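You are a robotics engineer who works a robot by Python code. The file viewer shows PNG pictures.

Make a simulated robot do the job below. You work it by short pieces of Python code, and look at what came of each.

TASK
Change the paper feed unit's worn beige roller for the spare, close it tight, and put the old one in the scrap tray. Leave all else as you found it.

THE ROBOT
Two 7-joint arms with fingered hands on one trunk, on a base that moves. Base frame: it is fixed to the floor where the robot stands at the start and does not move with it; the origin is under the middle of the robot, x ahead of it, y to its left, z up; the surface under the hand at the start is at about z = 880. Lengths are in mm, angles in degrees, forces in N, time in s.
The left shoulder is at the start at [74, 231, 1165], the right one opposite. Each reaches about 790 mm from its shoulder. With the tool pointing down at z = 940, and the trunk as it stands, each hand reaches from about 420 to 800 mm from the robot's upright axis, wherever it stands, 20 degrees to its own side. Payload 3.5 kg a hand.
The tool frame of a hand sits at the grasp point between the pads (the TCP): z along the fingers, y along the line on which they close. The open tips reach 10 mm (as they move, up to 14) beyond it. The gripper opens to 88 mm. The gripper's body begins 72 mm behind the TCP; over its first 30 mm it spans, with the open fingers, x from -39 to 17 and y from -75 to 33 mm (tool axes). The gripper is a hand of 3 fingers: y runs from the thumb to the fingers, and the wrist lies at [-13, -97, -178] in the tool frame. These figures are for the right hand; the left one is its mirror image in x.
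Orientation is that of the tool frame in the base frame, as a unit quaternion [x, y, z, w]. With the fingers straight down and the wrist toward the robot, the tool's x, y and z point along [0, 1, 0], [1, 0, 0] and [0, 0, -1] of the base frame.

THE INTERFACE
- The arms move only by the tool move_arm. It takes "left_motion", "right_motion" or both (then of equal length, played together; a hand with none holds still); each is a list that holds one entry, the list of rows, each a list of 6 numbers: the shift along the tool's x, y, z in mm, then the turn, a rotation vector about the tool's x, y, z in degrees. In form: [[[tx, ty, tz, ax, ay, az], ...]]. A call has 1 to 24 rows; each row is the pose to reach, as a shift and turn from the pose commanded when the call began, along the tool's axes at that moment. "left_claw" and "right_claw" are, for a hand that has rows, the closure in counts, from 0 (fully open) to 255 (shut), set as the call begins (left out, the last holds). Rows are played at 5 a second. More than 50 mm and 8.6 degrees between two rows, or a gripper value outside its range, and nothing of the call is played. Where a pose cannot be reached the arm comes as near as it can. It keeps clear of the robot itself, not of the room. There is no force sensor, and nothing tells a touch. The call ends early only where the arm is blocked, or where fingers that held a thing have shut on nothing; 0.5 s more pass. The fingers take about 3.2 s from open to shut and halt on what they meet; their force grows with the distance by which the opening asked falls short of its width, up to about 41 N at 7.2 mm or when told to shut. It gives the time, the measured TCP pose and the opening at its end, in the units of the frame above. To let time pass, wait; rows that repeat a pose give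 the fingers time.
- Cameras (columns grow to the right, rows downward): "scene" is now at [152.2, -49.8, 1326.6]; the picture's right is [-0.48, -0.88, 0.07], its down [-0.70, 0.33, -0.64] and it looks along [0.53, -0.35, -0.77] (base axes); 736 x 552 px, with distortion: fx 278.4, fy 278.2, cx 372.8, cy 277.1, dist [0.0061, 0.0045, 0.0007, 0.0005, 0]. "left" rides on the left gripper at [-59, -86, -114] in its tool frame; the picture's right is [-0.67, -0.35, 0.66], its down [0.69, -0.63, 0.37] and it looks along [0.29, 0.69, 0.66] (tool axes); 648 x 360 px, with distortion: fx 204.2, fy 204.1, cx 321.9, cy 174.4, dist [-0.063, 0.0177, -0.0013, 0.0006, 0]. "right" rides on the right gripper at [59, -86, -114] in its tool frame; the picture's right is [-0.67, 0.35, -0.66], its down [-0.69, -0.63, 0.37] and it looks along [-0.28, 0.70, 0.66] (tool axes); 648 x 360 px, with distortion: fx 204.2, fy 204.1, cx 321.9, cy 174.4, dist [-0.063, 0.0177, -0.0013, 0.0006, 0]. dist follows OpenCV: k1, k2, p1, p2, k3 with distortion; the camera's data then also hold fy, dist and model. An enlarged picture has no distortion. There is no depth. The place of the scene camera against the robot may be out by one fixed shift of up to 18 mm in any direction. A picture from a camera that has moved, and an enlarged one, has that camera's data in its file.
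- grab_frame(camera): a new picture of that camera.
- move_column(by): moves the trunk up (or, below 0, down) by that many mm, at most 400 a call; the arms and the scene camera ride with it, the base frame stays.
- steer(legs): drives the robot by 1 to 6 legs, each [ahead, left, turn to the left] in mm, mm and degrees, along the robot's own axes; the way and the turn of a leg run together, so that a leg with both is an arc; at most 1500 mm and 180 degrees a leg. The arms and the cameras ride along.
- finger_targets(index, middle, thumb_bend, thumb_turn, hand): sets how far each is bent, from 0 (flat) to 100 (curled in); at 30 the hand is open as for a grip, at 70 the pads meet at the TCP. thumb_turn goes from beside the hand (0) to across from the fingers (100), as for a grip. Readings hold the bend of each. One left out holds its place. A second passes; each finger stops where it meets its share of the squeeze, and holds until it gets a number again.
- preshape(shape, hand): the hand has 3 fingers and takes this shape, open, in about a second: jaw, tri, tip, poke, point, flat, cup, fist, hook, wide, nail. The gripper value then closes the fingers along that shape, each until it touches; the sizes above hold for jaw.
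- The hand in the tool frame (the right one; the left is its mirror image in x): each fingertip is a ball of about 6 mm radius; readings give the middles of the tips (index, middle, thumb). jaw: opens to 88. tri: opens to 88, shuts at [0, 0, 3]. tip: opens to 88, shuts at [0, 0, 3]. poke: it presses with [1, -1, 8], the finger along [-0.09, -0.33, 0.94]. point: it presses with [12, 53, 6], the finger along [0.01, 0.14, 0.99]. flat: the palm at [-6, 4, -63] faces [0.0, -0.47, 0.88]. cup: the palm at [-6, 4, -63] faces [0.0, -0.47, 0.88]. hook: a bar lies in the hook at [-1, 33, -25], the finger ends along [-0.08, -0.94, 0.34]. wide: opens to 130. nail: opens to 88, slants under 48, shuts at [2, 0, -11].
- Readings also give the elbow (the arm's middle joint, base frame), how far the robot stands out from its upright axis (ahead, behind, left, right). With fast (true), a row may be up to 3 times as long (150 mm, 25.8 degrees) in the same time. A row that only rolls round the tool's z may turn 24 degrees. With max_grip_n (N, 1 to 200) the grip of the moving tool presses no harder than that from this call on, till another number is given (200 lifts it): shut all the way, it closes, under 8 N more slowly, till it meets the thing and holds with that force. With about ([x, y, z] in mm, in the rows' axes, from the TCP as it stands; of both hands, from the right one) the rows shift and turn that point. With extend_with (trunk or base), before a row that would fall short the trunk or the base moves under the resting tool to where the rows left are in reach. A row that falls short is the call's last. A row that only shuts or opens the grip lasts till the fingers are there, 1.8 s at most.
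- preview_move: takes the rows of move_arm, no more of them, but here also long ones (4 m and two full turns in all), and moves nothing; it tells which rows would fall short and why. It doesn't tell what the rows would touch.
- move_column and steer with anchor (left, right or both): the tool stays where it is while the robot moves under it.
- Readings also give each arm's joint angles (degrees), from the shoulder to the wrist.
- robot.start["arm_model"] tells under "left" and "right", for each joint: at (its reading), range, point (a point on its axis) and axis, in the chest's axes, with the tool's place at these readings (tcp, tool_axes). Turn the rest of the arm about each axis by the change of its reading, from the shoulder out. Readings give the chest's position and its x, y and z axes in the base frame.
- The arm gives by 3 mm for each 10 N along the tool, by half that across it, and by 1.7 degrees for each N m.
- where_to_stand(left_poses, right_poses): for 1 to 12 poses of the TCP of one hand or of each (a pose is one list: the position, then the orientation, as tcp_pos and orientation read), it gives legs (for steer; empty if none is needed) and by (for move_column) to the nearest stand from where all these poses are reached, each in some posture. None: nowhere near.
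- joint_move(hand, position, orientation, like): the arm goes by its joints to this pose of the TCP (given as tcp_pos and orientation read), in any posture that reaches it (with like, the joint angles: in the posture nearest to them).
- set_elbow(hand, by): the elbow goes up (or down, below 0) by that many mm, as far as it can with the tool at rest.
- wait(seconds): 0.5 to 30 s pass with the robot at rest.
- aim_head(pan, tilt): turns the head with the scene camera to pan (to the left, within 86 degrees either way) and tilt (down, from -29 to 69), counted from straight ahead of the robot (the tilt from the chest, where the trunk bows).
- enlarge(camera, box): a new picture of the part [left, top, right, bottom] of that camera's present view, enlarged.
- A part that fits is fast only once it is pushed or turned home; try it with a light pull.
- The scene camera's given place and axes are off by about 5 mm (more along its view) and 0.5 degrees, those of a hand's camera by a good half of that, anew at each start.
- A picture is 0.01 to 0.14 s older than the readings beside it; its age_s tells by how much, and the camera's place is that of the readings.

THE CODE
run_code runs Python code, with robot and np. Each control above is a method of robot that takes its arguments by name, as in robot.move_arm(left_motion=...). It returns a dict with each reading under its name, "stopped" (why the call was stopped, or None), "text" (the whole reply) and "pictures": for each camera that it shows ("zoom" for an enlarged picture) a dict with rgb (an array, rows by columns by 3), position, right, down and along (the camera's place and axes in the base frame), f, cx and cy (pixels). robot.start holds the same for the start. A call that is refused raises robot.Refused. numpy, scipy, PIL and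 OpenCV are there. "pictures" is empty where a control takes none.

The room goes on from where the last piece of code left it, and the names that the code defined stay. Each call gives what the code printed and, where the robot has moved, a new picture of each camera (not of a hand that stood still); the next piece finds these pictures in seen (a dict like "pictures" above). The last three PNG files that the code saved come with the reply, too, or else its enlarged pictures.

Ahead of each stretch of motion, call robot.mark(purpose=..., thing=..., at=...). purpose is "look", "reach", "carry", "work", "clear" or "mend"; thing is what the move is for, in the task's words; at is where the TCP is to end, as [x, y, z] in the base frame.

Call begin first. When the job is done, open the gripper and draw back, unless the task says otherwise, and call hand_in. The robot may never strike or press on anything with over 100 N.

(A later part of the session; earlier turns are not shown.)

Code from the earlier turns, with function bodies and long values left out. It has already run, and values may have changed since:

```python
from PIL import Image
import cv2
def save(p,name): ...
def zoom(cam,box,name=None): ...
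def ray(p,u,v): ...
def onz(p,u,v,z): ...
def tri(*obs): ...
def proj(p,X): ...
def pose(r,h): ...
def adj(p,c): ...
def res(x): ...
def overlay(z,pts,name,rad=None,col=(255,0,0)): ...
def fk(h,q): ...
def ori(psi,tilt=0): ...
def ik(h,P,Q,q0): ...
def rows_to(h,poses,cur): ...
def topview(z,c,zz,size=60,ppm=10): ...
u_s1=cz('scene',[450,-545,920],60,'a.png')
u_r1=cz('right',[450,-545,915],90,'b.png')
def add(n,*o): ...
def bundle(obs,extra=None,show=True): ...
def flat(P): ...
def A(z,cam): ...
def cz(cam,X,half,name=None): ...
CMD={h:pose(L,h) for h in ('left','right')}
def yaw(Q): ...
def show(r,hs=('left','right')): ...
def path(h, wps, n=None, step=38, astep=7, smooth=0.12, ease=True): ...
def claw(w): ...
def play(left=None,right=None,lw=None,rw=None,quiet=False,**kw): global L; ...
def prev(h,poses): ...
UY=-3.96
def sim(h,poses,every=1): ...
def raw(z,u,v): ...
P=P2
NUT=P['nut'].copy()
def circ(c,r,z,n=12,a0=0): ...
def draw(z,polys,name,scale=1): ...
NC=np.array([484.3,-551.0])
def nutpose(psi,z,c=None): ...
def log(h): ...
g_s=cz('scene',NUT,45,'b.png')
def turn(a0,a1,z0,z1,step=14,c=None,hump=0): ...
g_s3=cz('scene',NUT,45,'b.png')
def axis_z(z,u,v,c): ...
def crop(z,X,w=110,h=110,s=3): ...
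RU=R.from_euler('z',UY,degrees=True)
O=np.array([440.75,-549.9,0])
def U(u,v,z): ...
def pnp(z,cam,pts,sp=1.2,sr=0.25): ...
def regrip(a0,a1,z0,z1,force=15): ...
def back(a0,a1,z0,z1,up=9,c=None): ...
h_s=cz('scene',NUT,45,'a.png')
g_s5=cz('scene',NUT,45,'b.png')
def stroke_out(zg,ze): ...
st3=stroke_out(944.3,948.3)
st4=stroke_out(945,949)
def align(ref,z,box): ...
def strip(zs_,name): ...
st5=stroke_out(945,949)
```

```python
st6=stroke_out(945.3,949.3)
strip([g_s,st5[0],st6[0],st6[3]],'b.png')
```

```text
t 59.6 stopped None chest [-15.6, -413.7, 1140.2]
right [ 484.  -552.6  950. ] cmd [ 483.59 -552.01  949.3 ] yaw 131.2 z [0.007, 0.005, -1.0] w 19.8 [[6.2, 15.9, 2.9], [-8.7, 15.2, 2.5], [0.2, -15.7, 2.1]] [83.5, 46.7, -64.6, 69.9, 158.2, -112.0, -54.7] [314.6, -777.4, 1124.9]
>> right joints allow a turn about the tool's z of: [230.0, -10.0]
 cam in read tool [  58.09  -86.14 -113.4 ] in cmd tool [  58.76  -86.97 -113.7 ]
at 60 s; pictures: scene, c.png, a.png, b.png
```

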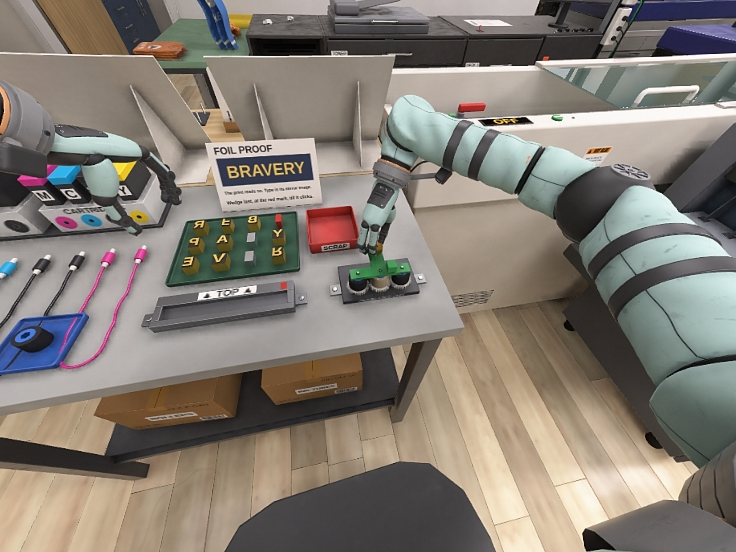

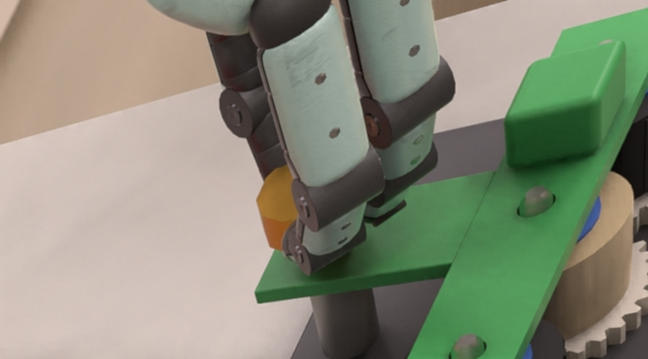

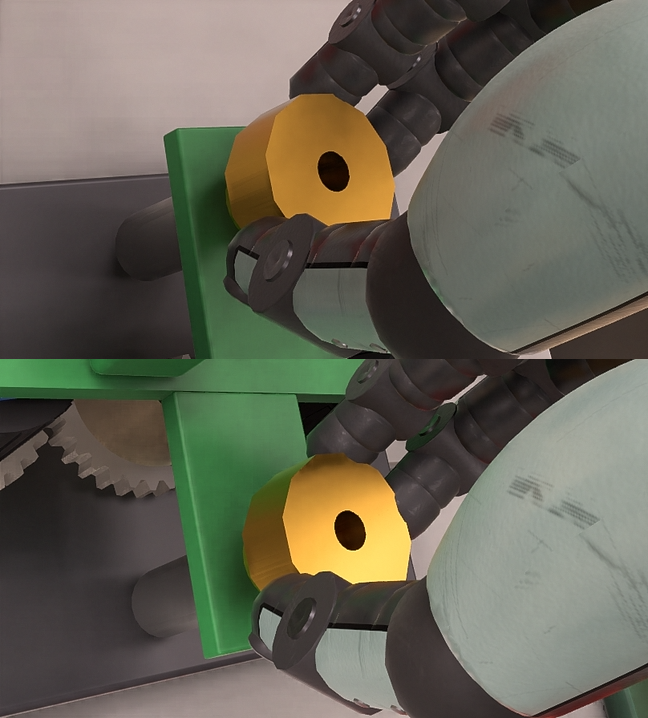

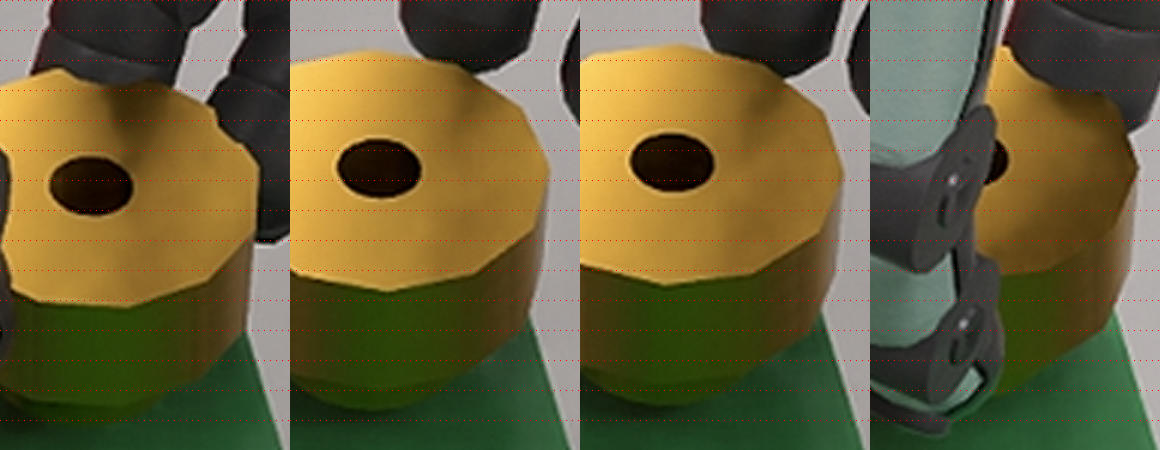

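```python
st7=stroke_out(946,950)
strip([g_s,st6[0],st7[0],st7[3]],'b.png')
```

```text
t 68.3 stopped None chest [-15.8, -412.7, 1142.1]
right [ 485.8 -552.8  949.9] cmd [ 483.59 -552.01  950.  ] yaw 131.2 z [-0.002, 0.006, -1.0] w 17.3 [[3.6, 14.7, 4.3], [-8.9, 14.2, 3.2], [-1.2, -16.6, 0.9]] [84.5, 46.8, -66.9, 69.2, 159.4, -111.0, -56.1] [313.4, -776.5, 1132.1]
>> right joints allow a turn about the tool's z of: [230.0, -10.0]
 cam in read tool [  59.32  -84.65 -114.3 ] in cmd tool [  58.08  -87.56 -113.6 ]
at 68 s; pictures: scene, c.png, a.png, b.png
```

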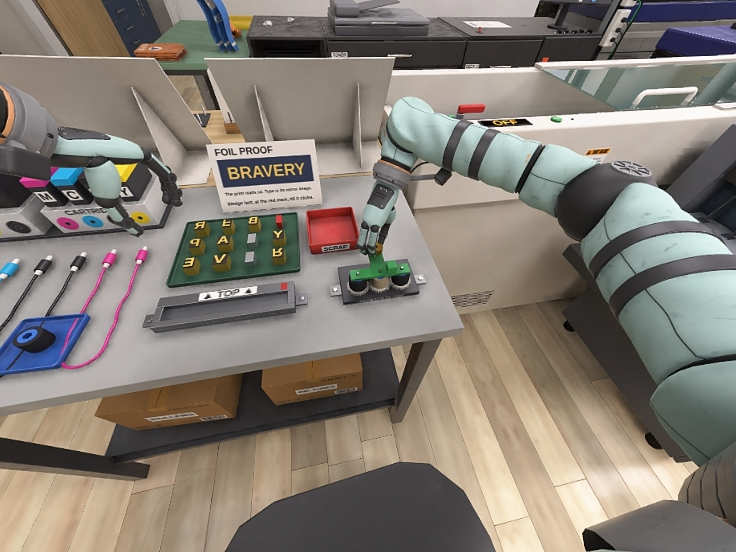

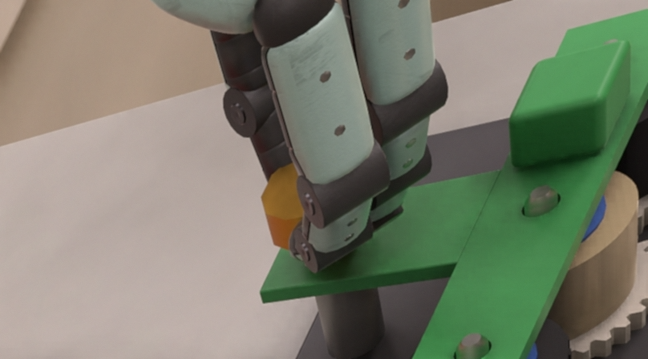

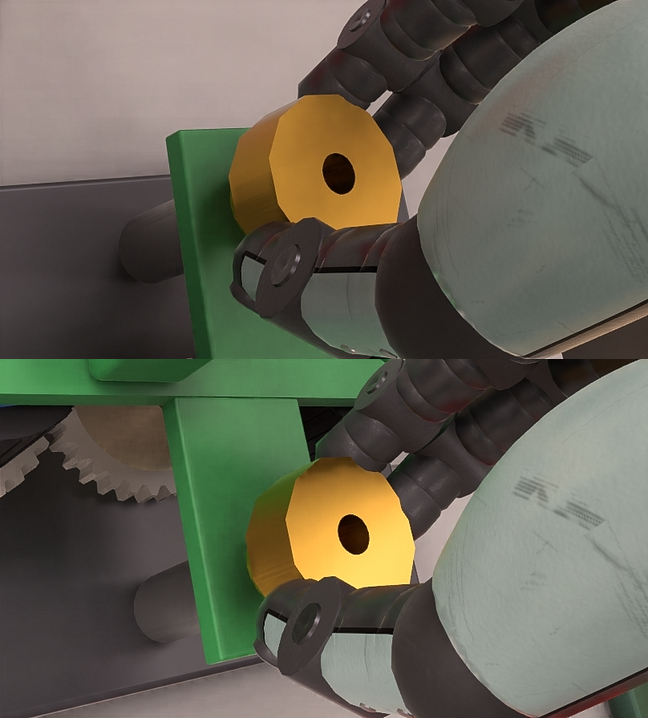

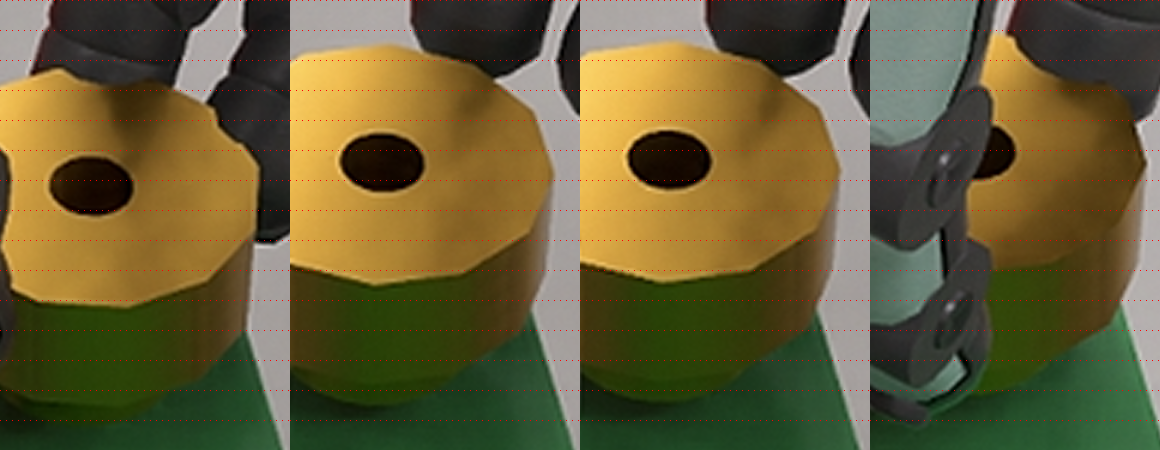

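```python
c=NC+[0.3,0.9]
play(right=[nutpose(133,951.5,c),nutpose(135,953,c),nutpose(136,954.5,c)]); log('right')
k_r=cz('right',NUT,70,'a.png'); k_s=cz('scene',NUT,45); k_l=cz('left',NUT,55,'c.png')
strip([g_s,st7[0],st7[3],k_s],'b.png')
```

```text
t 69.1 stopped None chest [-15.8, -413.2, 1142.0]
right [ 485.1 -551.5  950.5] cmd [ 483.98 -551.17  954.5 ] yaw 136.2 z [0.004, -0.0, -1.0] w 17.0 [[3.1, 15.7, 4.3], [-8.9, 14.2, 3.2], [-1.2, -16.6, 0.9]] [85.6, 45.1, -67.4, 67.1, 161.4, -115.5, -57.8] [322.2, -768.3, 1134.7]
>> right joints allow a turn about the tool's z of: [230.0, -10.0]
 cam in read tool [  58.68  -86.2  -116.28] in cmd tool [  58.24  -86.99 -112.4 ]
at 69 s; pictures: scene, right, a.png, c.png, b.png
```

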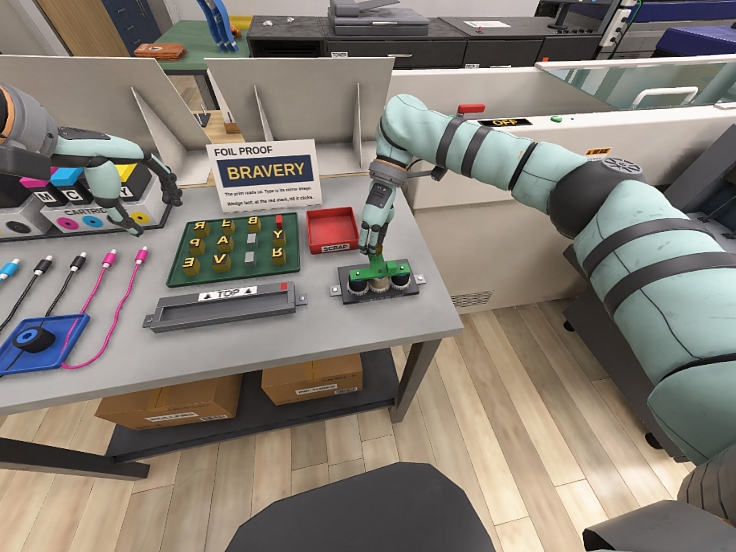

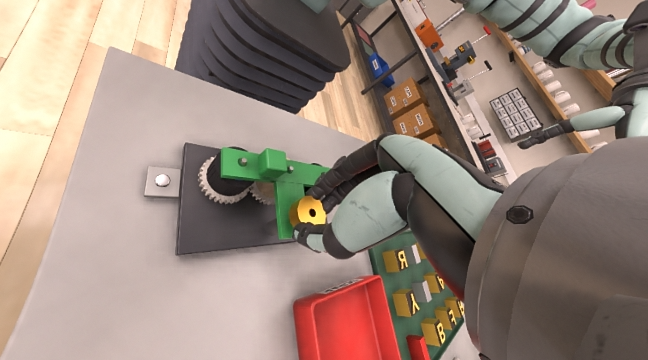

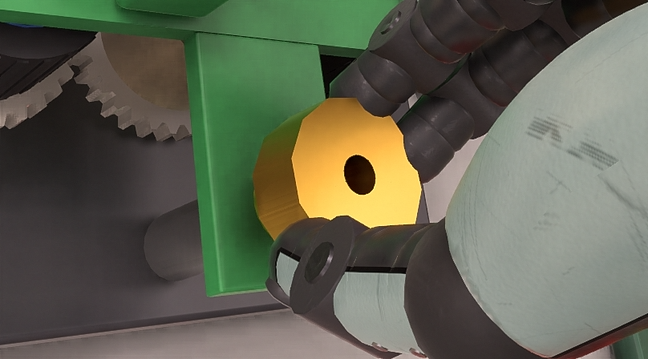

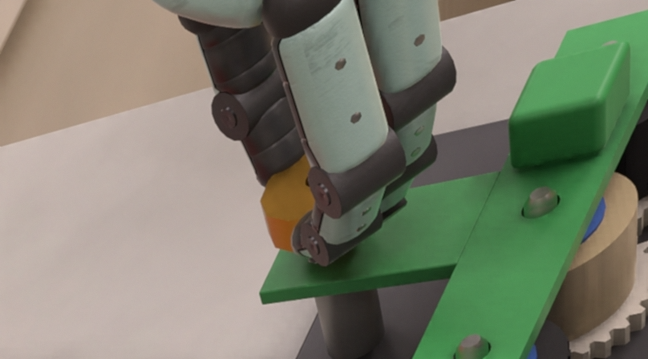

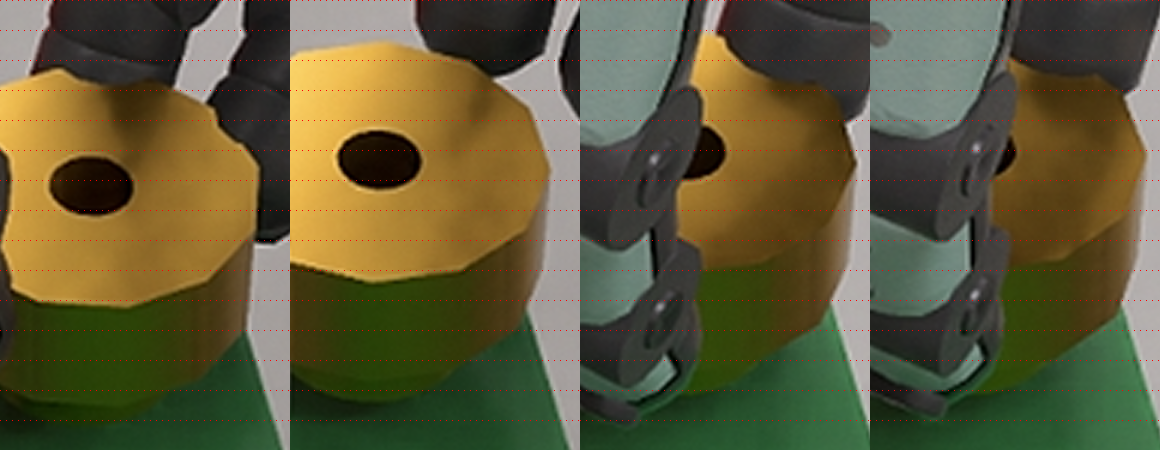

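```python
play(right=[nutpose(134,951)],rw=38,quiet=True)
play(right=back(134,-47,951,946.3,up=5))
k_s2=cz('scene',NUT,45); k_l2=cz('left',NUT,55,'c.png'); k_r2=cz('right',NUT,70,'a.png')
strip([g_s,st7[0],k_s,k_s2],'b.png')
```

```text
t 72.8 stopped None chest [-17.7, -414.0, 1143.0]
right [ 486.4 -552.4  948.5] cmd [ 484.97 -549.96  946.3 ] yaw -47.2 z [0.006, 0.002, -1.0] w 39.2 [[5.7, 25.5, 3.7], [-8.9, 24.8, 3.2], [-1.4, -25.6, 1.7]] [108.6, 46.3, -99.4, 105.4, 106.0, -108.6, 164.7] [318.0, -740.9, 1237.7]
>> right joints allow a turn about the tool's z of: [50.0, -190.0]
at 73 s; pictures: scene, right, c.png, a.png, b.png
```

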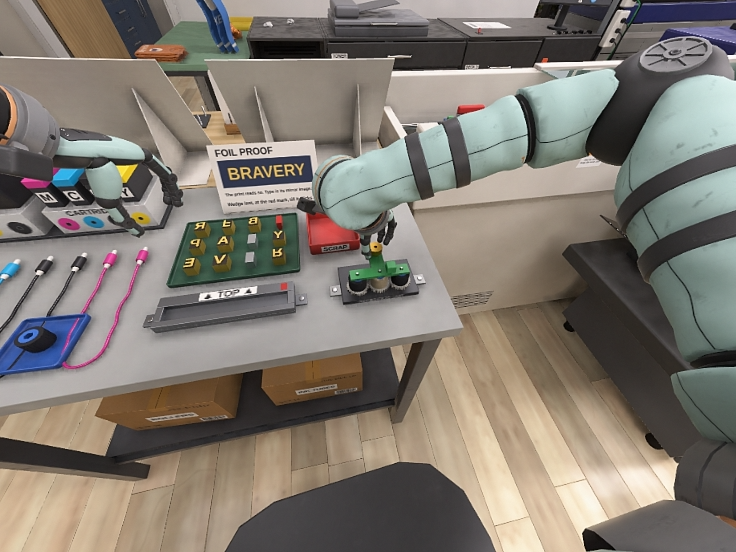

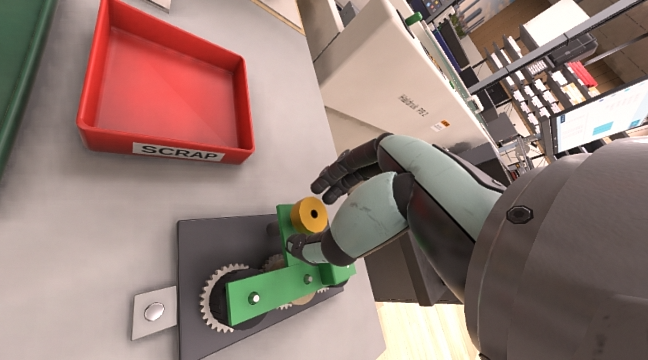

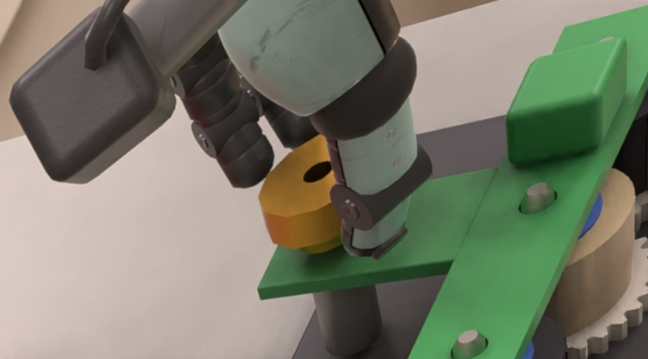

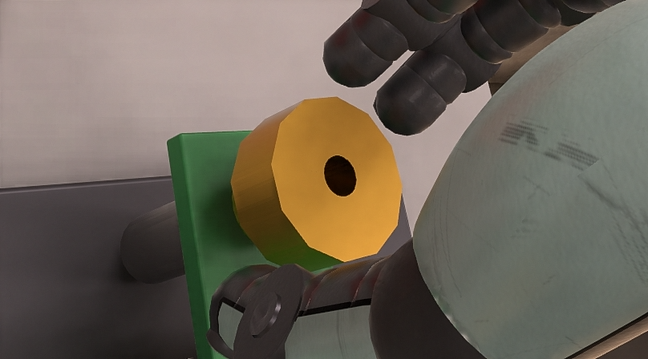

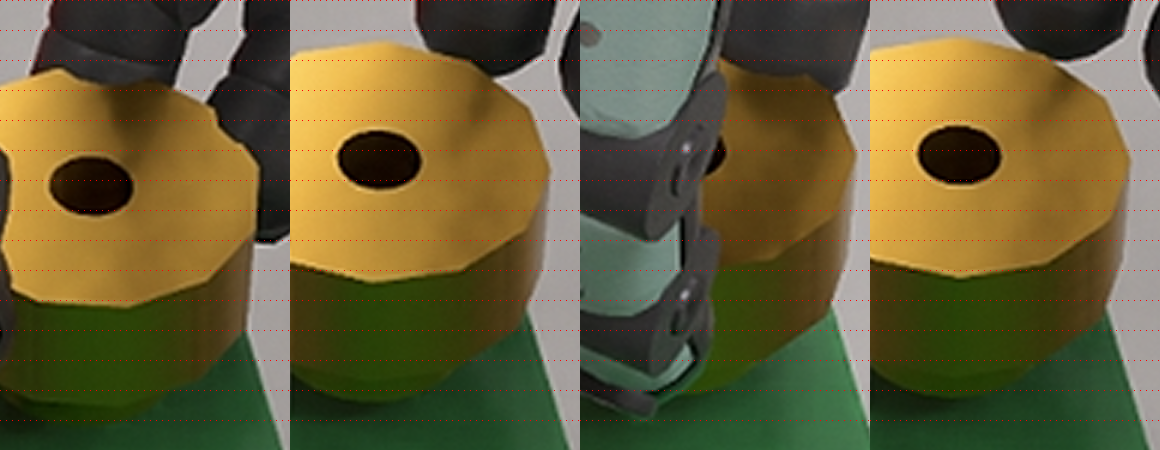

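```python
def strip(zs_,name):
    out=[]
    for z in zs_:
        d=align(g_s,z,(590,345,720,545))
        M=np.array([[3,0,-3*(335+d[0])],[0,3,-3*(215+d[1])]]); im=cv2.warpAffine(z['rgb'],M,(290,450),flags=cv2.INTER_CUBIC)
        for yy in range(0,450,30): im[yy,::6]=(255,0,0)
        out.append(im)
    while len(out)%4: out.append(out[0]*0)
    Image.fromarray(np.vstack([np.hstack(out[i:i+4]) for i in range(0,len(out),4)])).save(name)
play(right=[CMD['right']],rw=0,max_grip_n=14,quiet=True)
b=cz('right',NUT,70)
play(right=turn(-47,131,946.3,950.5,step=17)); log('right')
c_=cz('right',NUT,70); d8=cz('scene',NUT,45); e8=cz('left',NUT,55,'c.png')
Image.fromarray(np.vstack([b['rgb'],c_['rgb']])).save('a.png'); strip([g_s,st7[0],k_s2,d8],'b.png')
```

```text
t 77.5 stopped None chest [-16.0, -413.9, 1141.4]
right [ 483.8 -552.6  951. ] cmd [ 483.59 -552.01  950.5 ] yaw 131.1 z [0.005, 0.004, -1.0] w 18.1 [[5.3, 15.0, 3.8], [-9.8, 13.3, 3.5], [-0.4, -15.7, 2.0]] [85.4, 47.4, -68.6, 69.8, 159.6, -109.2, -57.2] [311.3, -775.4, 1134.9]
>> right joints allow a turn about the tool's z of: [230.0, -10.0]
 cam in read tool [  57.63  -86.46 -113.45] in cmd tool [  58.47  -87.09 -113.6 ]
at 78 s; pictures: scene, right, c.png, a.png, b.png
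```

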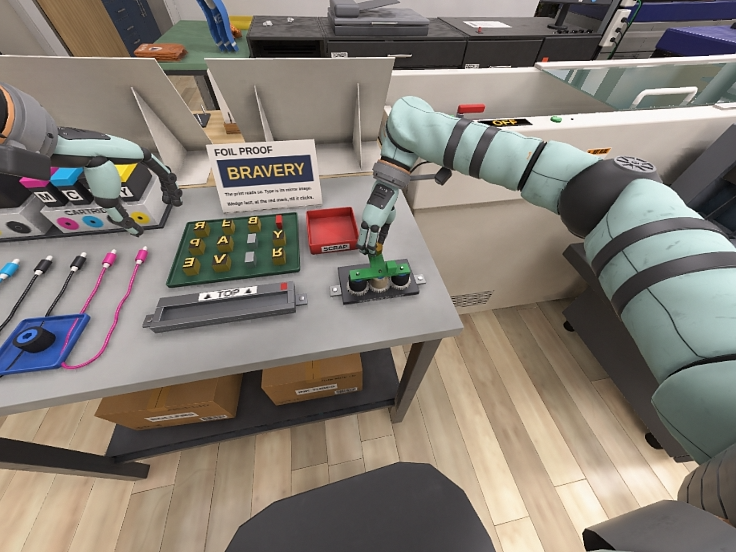

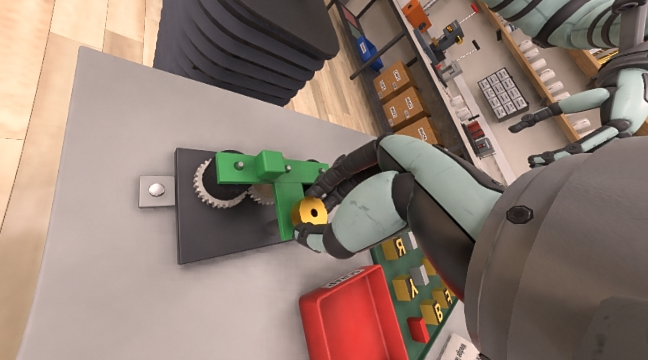

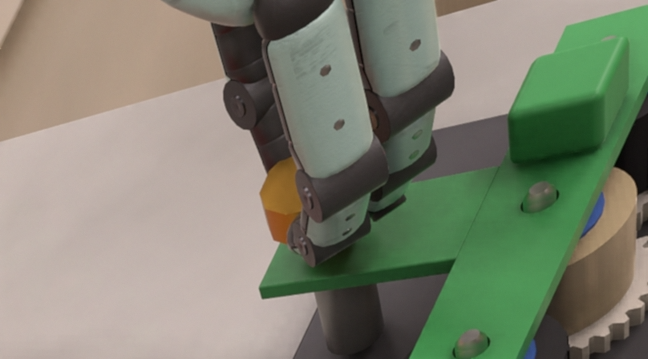

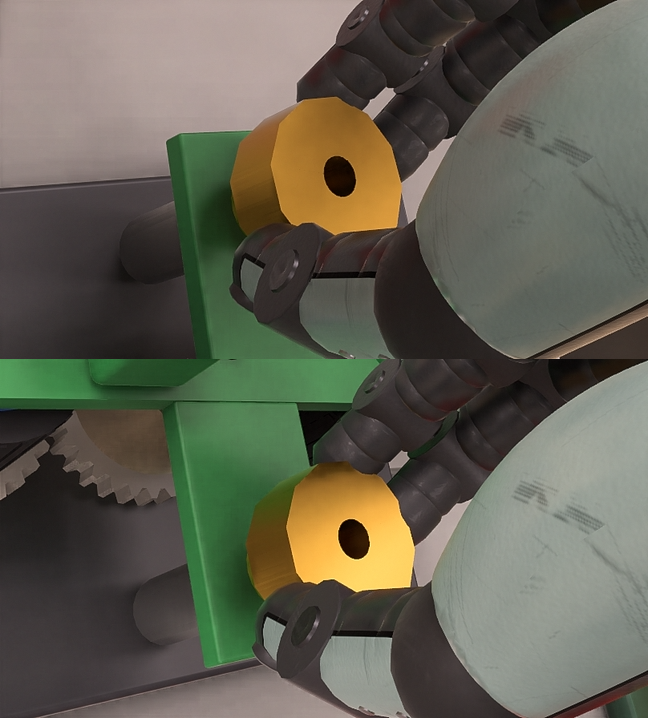

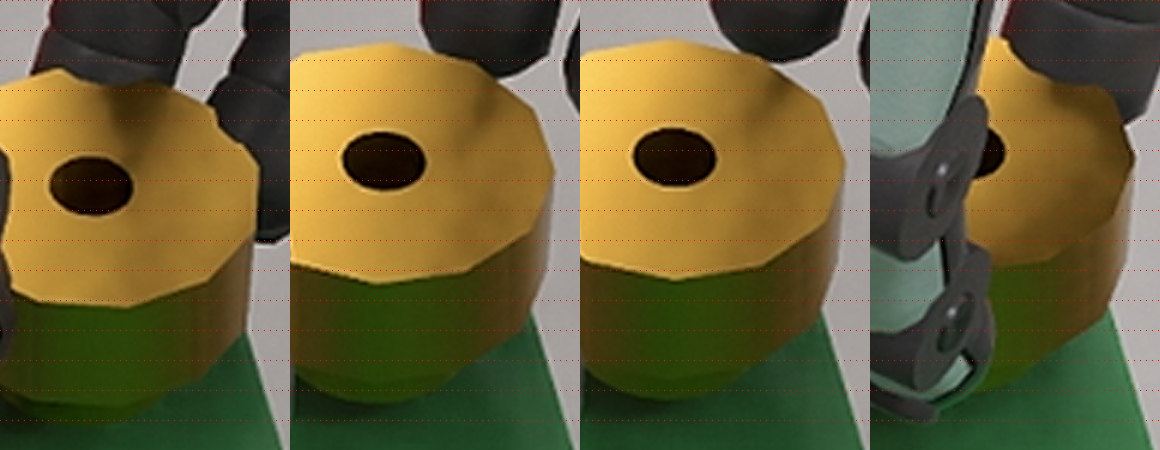

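```python
st9=stroke_out(946.8,950.8)
strip([g_s,k_s2,st9[0],st9[3]],'b.png')
```

```text
t 86.4 stopped None chest [-17.8, -414.5, 1141.9]
right [ 485.7 -553.   952.8] cmd [ 483.59 -552.01  950.8 ] yaw 130.9 z [0.001, 0.003, -1.0] w 16.8 [[5.8, 14.1, 4.5], [-10.1, 13.1, 3.4], [0.2, -16.5, 1.8]] [85.6, 47.1, -68.5, 68.9, 160.1, -110.2, -56.7] [314.6, -777.0, 1139.0]
>> right joints allow a turn about the tool's z of: [230.0, -10.0]
 cam in read tool [  59.37  -86.43 -114.65] in cmd tool [  58.93  -88.54 -116.4 ]
at 86 s; pictures: scene, c.png, a.png, b.png
```

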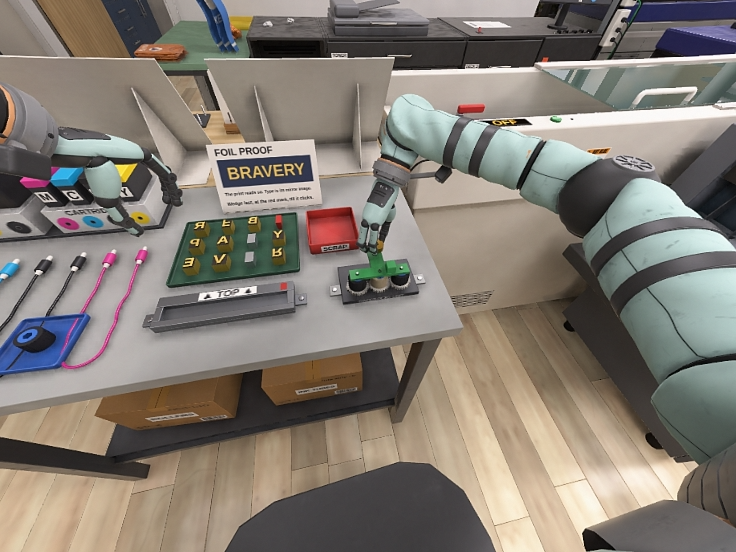

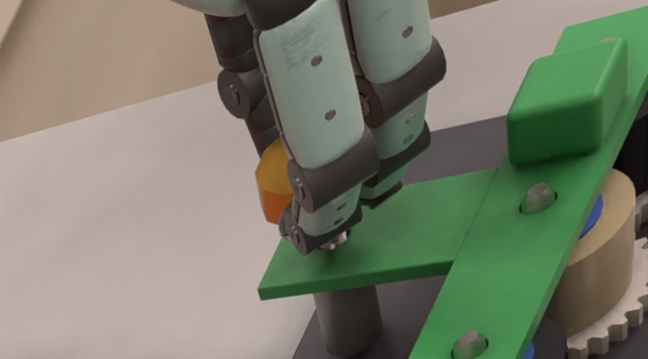

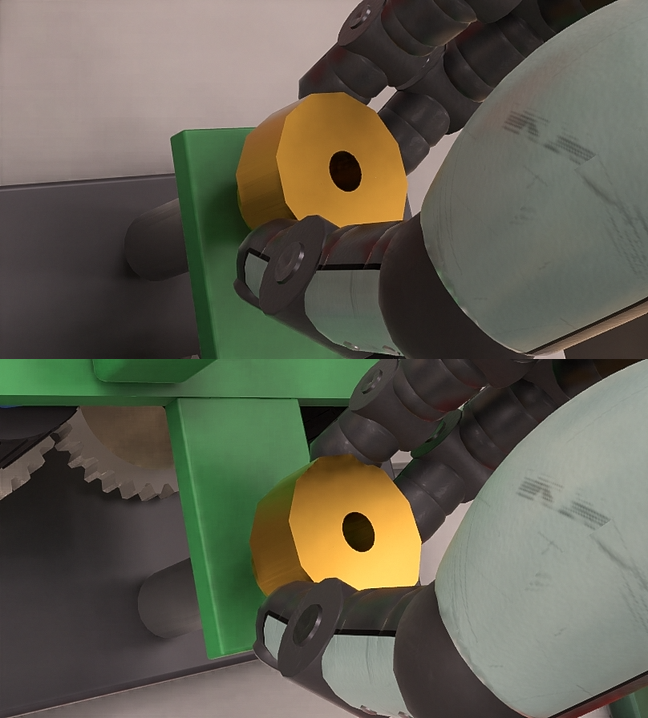

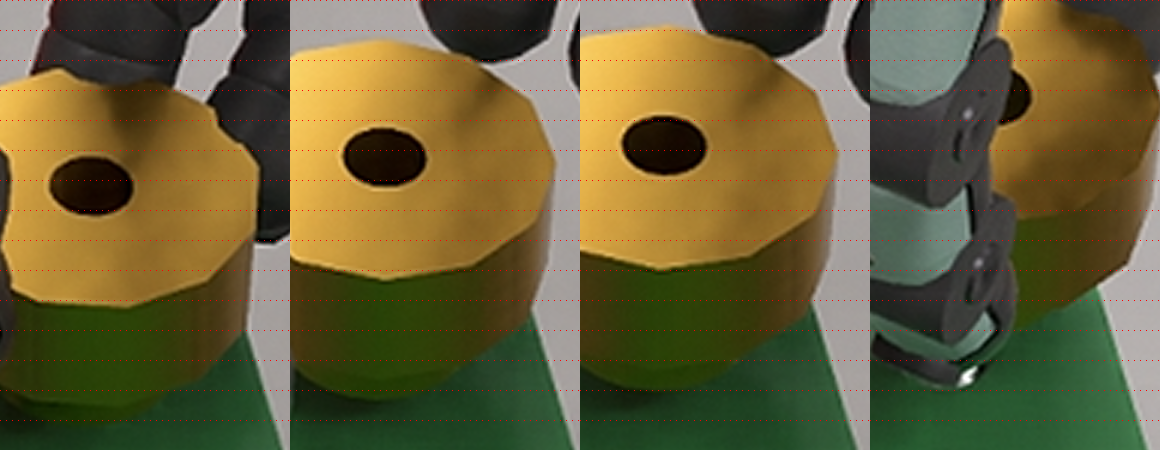

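```python
sc=A(robot.grab_frame(camera='scene')['pictures']['scene'],'scene')
print('table z',axis_z(A(u_s1,'scene'),175,485,P['baseNL']),axis_z(A(u_s1,'scene'),634,418,P['baseNR']),axis_z(A(u_r1,'right'),374,306,P['baseNR']),axis_z(A(u_r1,'right'),529,266,P['baseFR']))
print('edge',onz(sc,463,328,880),onz(sc,391,172,880),'tray',onz(sc,359,249,880),onz(sc,309,254,880))
NP=np.array([560.,-620.])
robot.mark(purpose='carry',thing='thumb nut of the paper feed unit',at=[NP[0],NP[1],897])
play(right=[nutpose(131,956),nutpose(130,966)]+[nutpose(*a) for a in [(125,976,NC+[5,-5]),(118,978,NC+[20,-18]),(110,972,NC+[40,-36]),(102,958,NC+[60,-55]),(95,938,NC+[72,-66]),(91,918,NP),(90,906,NP)]]); log('right')
m_r=cz('right',np.r_[NP,905],70,'a.png'); m_s=cz('scene',np.r_[NP,895],30,'b.png'); stud_s=cz('scene',NUT-[0,0,15],30,'c.png')
```

```text
table z [ 414.52 -473.66  880.78] [ 404.95 -622.57  880.39] [ 406.12 -623.05  879.18] [ 494.51 -629.25  878.17]
edge [ 313.93 -673.43  880.  ] [ 849.5  -704.91  880.  ] tray [ 553.24 -536.59  880.  ] [ 562.89 -426.66  880.  ]
t 89.0 stopped None chest [-17.0, -414.1, 1140.5]
right [ 559.4 -622.5  907.8] cmd [ 558.8 -620.3  906. ] yaw 89.9 z [0.002, -0.0, -1.0] w 17.1 [[4.3, 13.4, 4.0], [-10.1, 13.1, 3.4], [-1.4, -18.2, 2.1]] [76.0, 50.5, -60.4, 59.9, 141.9, -88.4, -46.4] [295.7, -804.8, 1102.9]
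>> right joints allow a turn about the tool's z of: [200.0, -30.0]
 cam in read tool [  59.1   -84.32 -113.32] in cmd tool [  58.9  -86.4 -115. ]
at 89 s; pictures: scene, right, a.png, b.png, c.png
```

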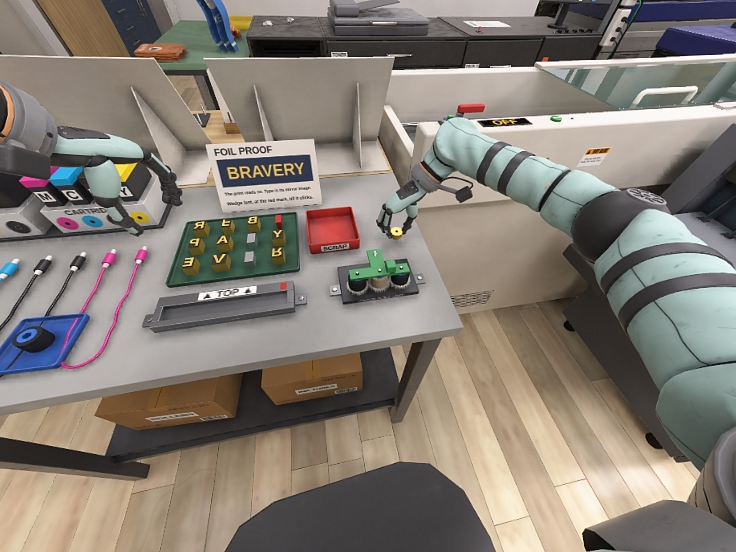

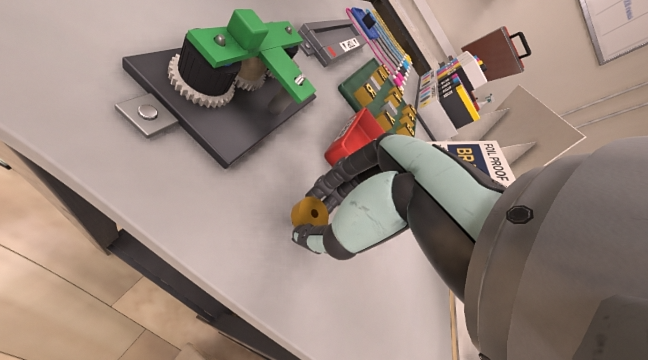

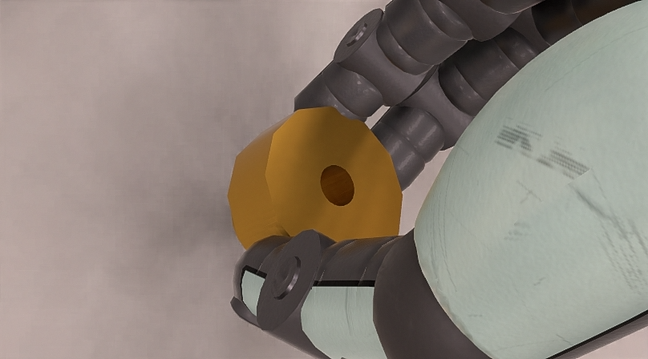

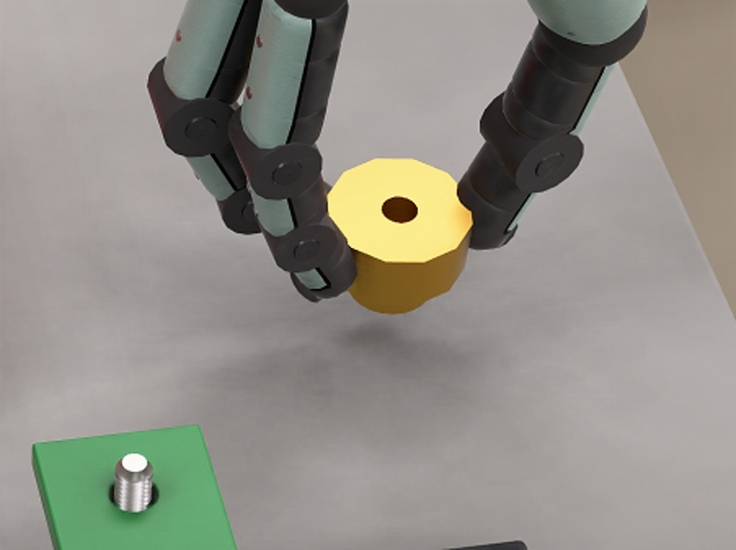

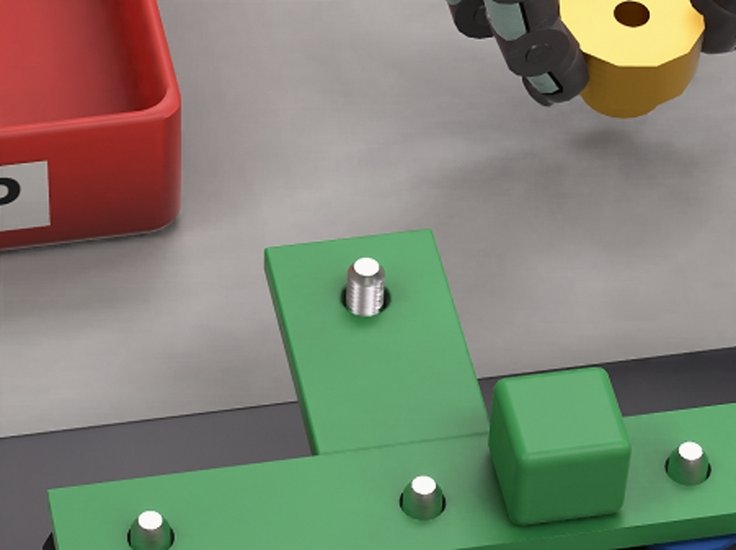

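```python
X,e=tri((A(m_r,'right'),337,186),(A(m_s,'scene'),399.5,209.5)); print(X,e)
STUD=axis_z(pnp(stud_s,'scene',[('pinL',150,520),('pinM',423,484.5),('pinR',690,449.5)]),366,266.5,NUT); print('stud top',STUD)
draw(A(m_s,'scene'),[circ(X,13.5,X[2],12,8),circ(X,13.5,X[2]-11,12,8),circ(X,8,X[2]-19.5,24)],'a.png')
gap=X[2]-19.5-880; print('gap',gap)
if 7<gap<13:
    zdn=906-gap-0.3
    play(right=[nutpose(90,901,NP),nutpose(90,zdn+1.5,NP),nutpose(90,zdn,NP)],quiet=True)
    m_s2=cz('scene',np.r_[NP,895],30,'b.png')
    robot.mark(purpose='clear',thing='thumb nut of the paper feed unit',at=[NP[0],NP[1],930])
    play(right=[CMD['right']],rw=38)
    m_s3=cz('scene',np.r_[NP,895],30,'c.png')
```

```text
[ 559.47 -624.05  910.14] [0.61, 0.61]
  pnp [-0.02 -0.04 -0.5  -0.02  0.01  0.27] res [-0.5 -0.4  0.6  0.3 -0.1  0.1]
stud top [ 484.88 -552.98  933.84]
gap 10.637582599390953
t 91.2 stopped None chest [-17.1, -414.1, 1140.5]
right [ 559.6 -621.7  898.4] cmd [ 558.8  -620.3   895.06] yaw 89.9 z [0.002, -0.0, -1.0] w 37.9 [[4.6, 24.4, 4.0], [-9.7, 24.8, 3.1], [-1.0, -25.4, 2.4]] [75.2, 49.8, -60.3, 59.2, 141.2, -87.8, -47.3] [291.2, -799.8, 1100.0]
>> right joints allow a turn about the tool's z of: [200.0, -30.0]
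at 91 s; pictures: scene, right, a.png, b.png, c.png
```

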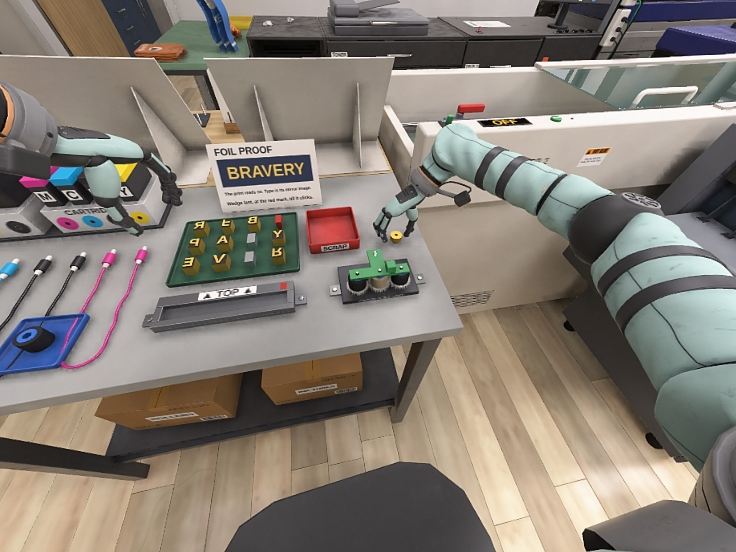

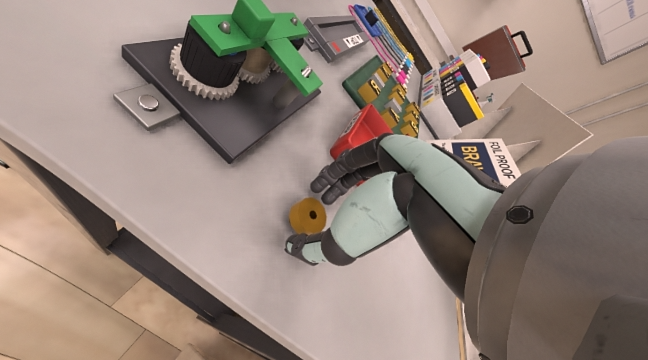

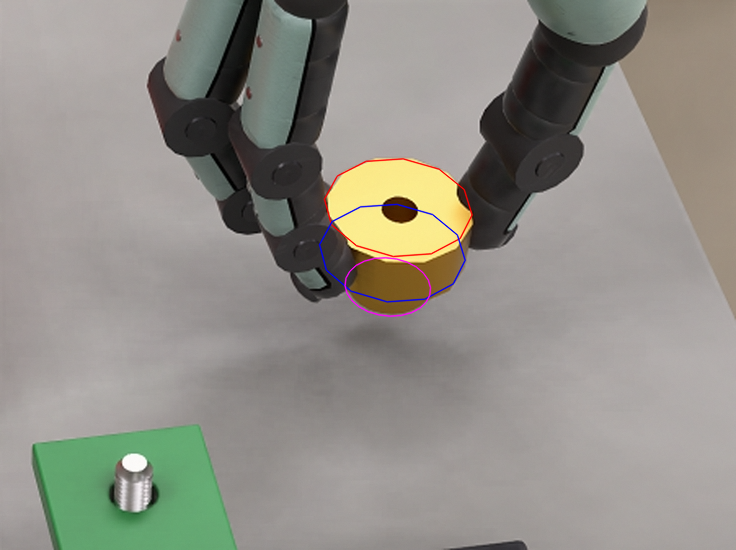

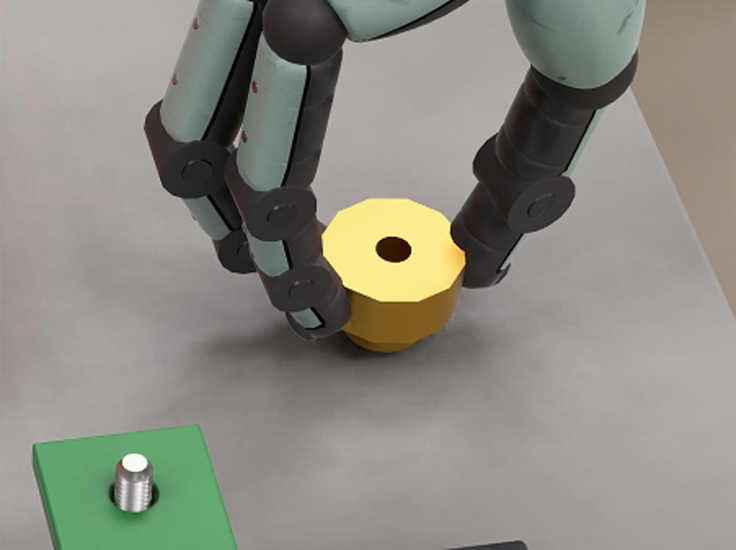

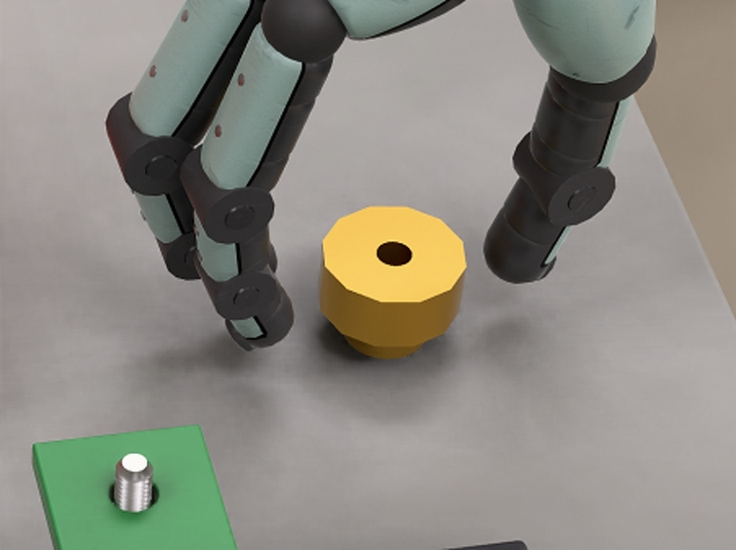

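```python
NUTZ_TABLE=CMD['right'][0][2]
nut_tab=cz('right',np.r_[NP,899],70)
DR=np.array([0.7,-1.8,0])
KN=U(0.6,-21.2,942)
def knobpose(z,d=(0,0),psi=UY):
    Q=ori(psi); return (np.r_[(KN-DR)[:2]+d,z]-Q.apply([-2.2,0,0]),Q)
robot.mark(purpose='reach',thing='top plate of the paper feed unit',at=list(knobpose(938.3)[0]))
pr=path('right',[nutpose(85,945,NP),(np.array([500,-597,975.]),ori(40)),knobpose(965,psi=2),knobpose(954)],astep=7.3)
play(right=pr,rw=34); log('right')
p_r=cz('right',KN,90,'a.png'); p_s=cz('scene',KN,50,'b.png'); p_l=cz('left',KN,55,'c.png')
```

```text
t 95.0 stopped None chest [-17.2, -413.7, 1142.4]
right [ 439.6 -568.   955.6] cmd [ 439.34 -567.1   954.  ] yaw -4.1 z [0.008, -0.0, -1.0] w 34.7 [[5.3, 22.0, 2.3], [-8.5, 23.1, 3.7], [0.3, -24.2, 1.7]] [92.6, 66.3, -83.1, 128.4, 80.2, -91.8, 121.2] [262.4, -845.6, 1197.1]
>> right joints allow a turn about the tool's z of: [40.0, -150.0]
 cam in read tool [  57.46  -86.8  -114.52] in cmd tool [  56.8   -87.27 -115.4 ]
at 95 s; pictures: scene, right, a.png, b.png, c.png
```

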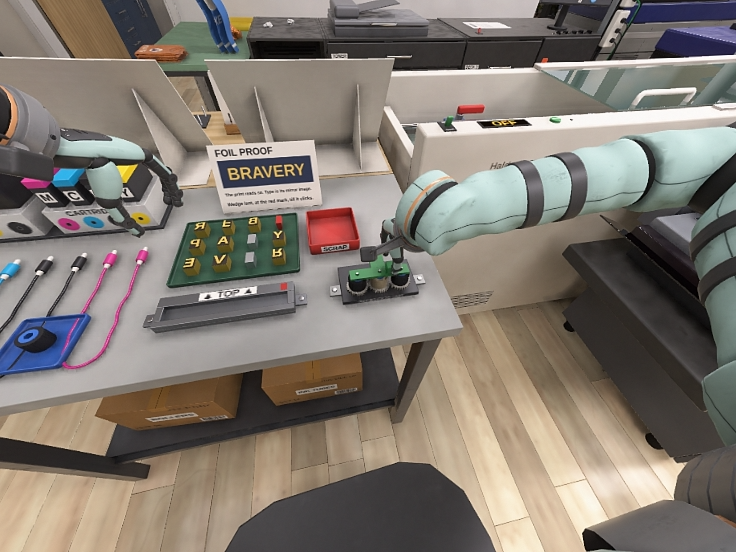

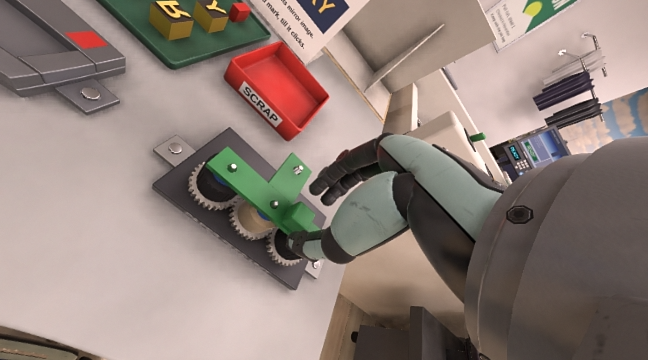

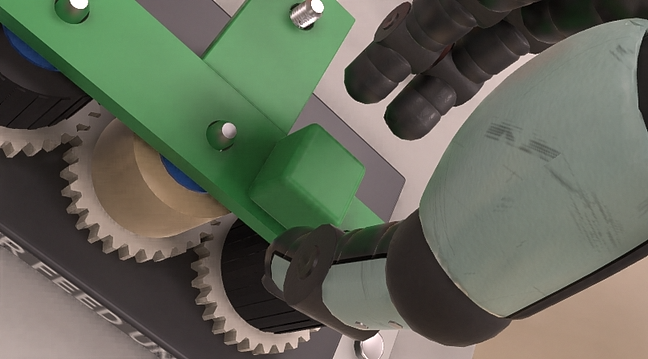

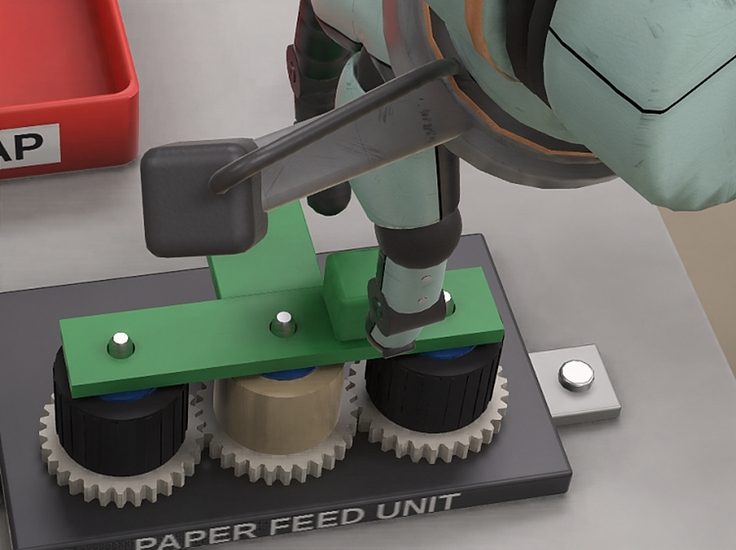

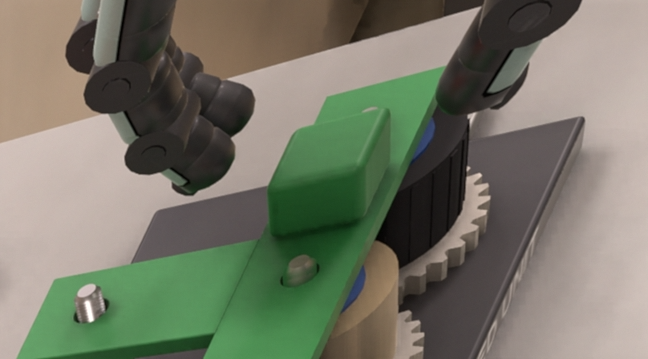

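```python
P['stud']=U(44.3,0,933.8)
def toU(X): return RU.inv().apply(np.array(X)-O)
ar=pnp(p_r,'right',[('pinL',79,1),('pinM',229,130.5),('stud',316.5,6),('baseFR',405,178),('boltUR',370,345)])
as_=pnp(p_s,'scene',[('pinL',120.5,338),('pinM',284,317),('boltUR',576.5,373),('baseFR',483,233),('plateFL',59,320)])
al=pnp(p_l,'left',[('pinM',304,258),('stud',87,289),('baseFR',158,210),('baseNR',583,116),('plateFR',327,96)])
for n,o in (('index',((ar,370,77),(as_,328,194),(al,207,160))),('middle',((ar,411,112),(al,230,107))),('thumb',((ar,297,261),(as_,390,330),(al,466,88)))):
    X,e=tri(*o); print(n,toU(X),e)
def box(c,hu,hv,z): return np.array([U(c[0]+a*hu,c[1]+b*hv,z) for a,b in ((1,1),(1,-1),(-1,-1),(-1,1))])
draw(ar,[box((0.6,-21.2),9,9,942.3),box((0.6,-21.2),9,9,926.5),box((1.1,0),11,56,926.5)],'a.png',2)
```

```text
pnp [ 0.12 -0.45 -0.17 -0.06  0.13 -0.02] res [ 0.1 -0.7 -0.6  0.6  0.1  0.2 -0.3  0.9  0.8 -0.8]
  pnp [ 0.07 -0.21 -0.18 -0.03  0.   -0.04] res [-0.5 -0.5 -0.   0.5  0.8 -0.3 -0.7  0.3  0.4 -0. ]
  pnp [-1.32  1.42  1.07  0.16  0.19  0.01] res [-1.6  0.5  0.9  0.3 -0.4 -0.5  0.7 -0.4  0.3  0.2]
index [ 21.89 -15.01 951.83] [0.6, 0.43, 0.18]
middle [ 21.3  -27.64 954.25] [0.24, 0.24]
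thumb [-22.17 -21.3  948.08] [0.53, 0.59, 0.69]
at 95 s; pictures: a.png
```

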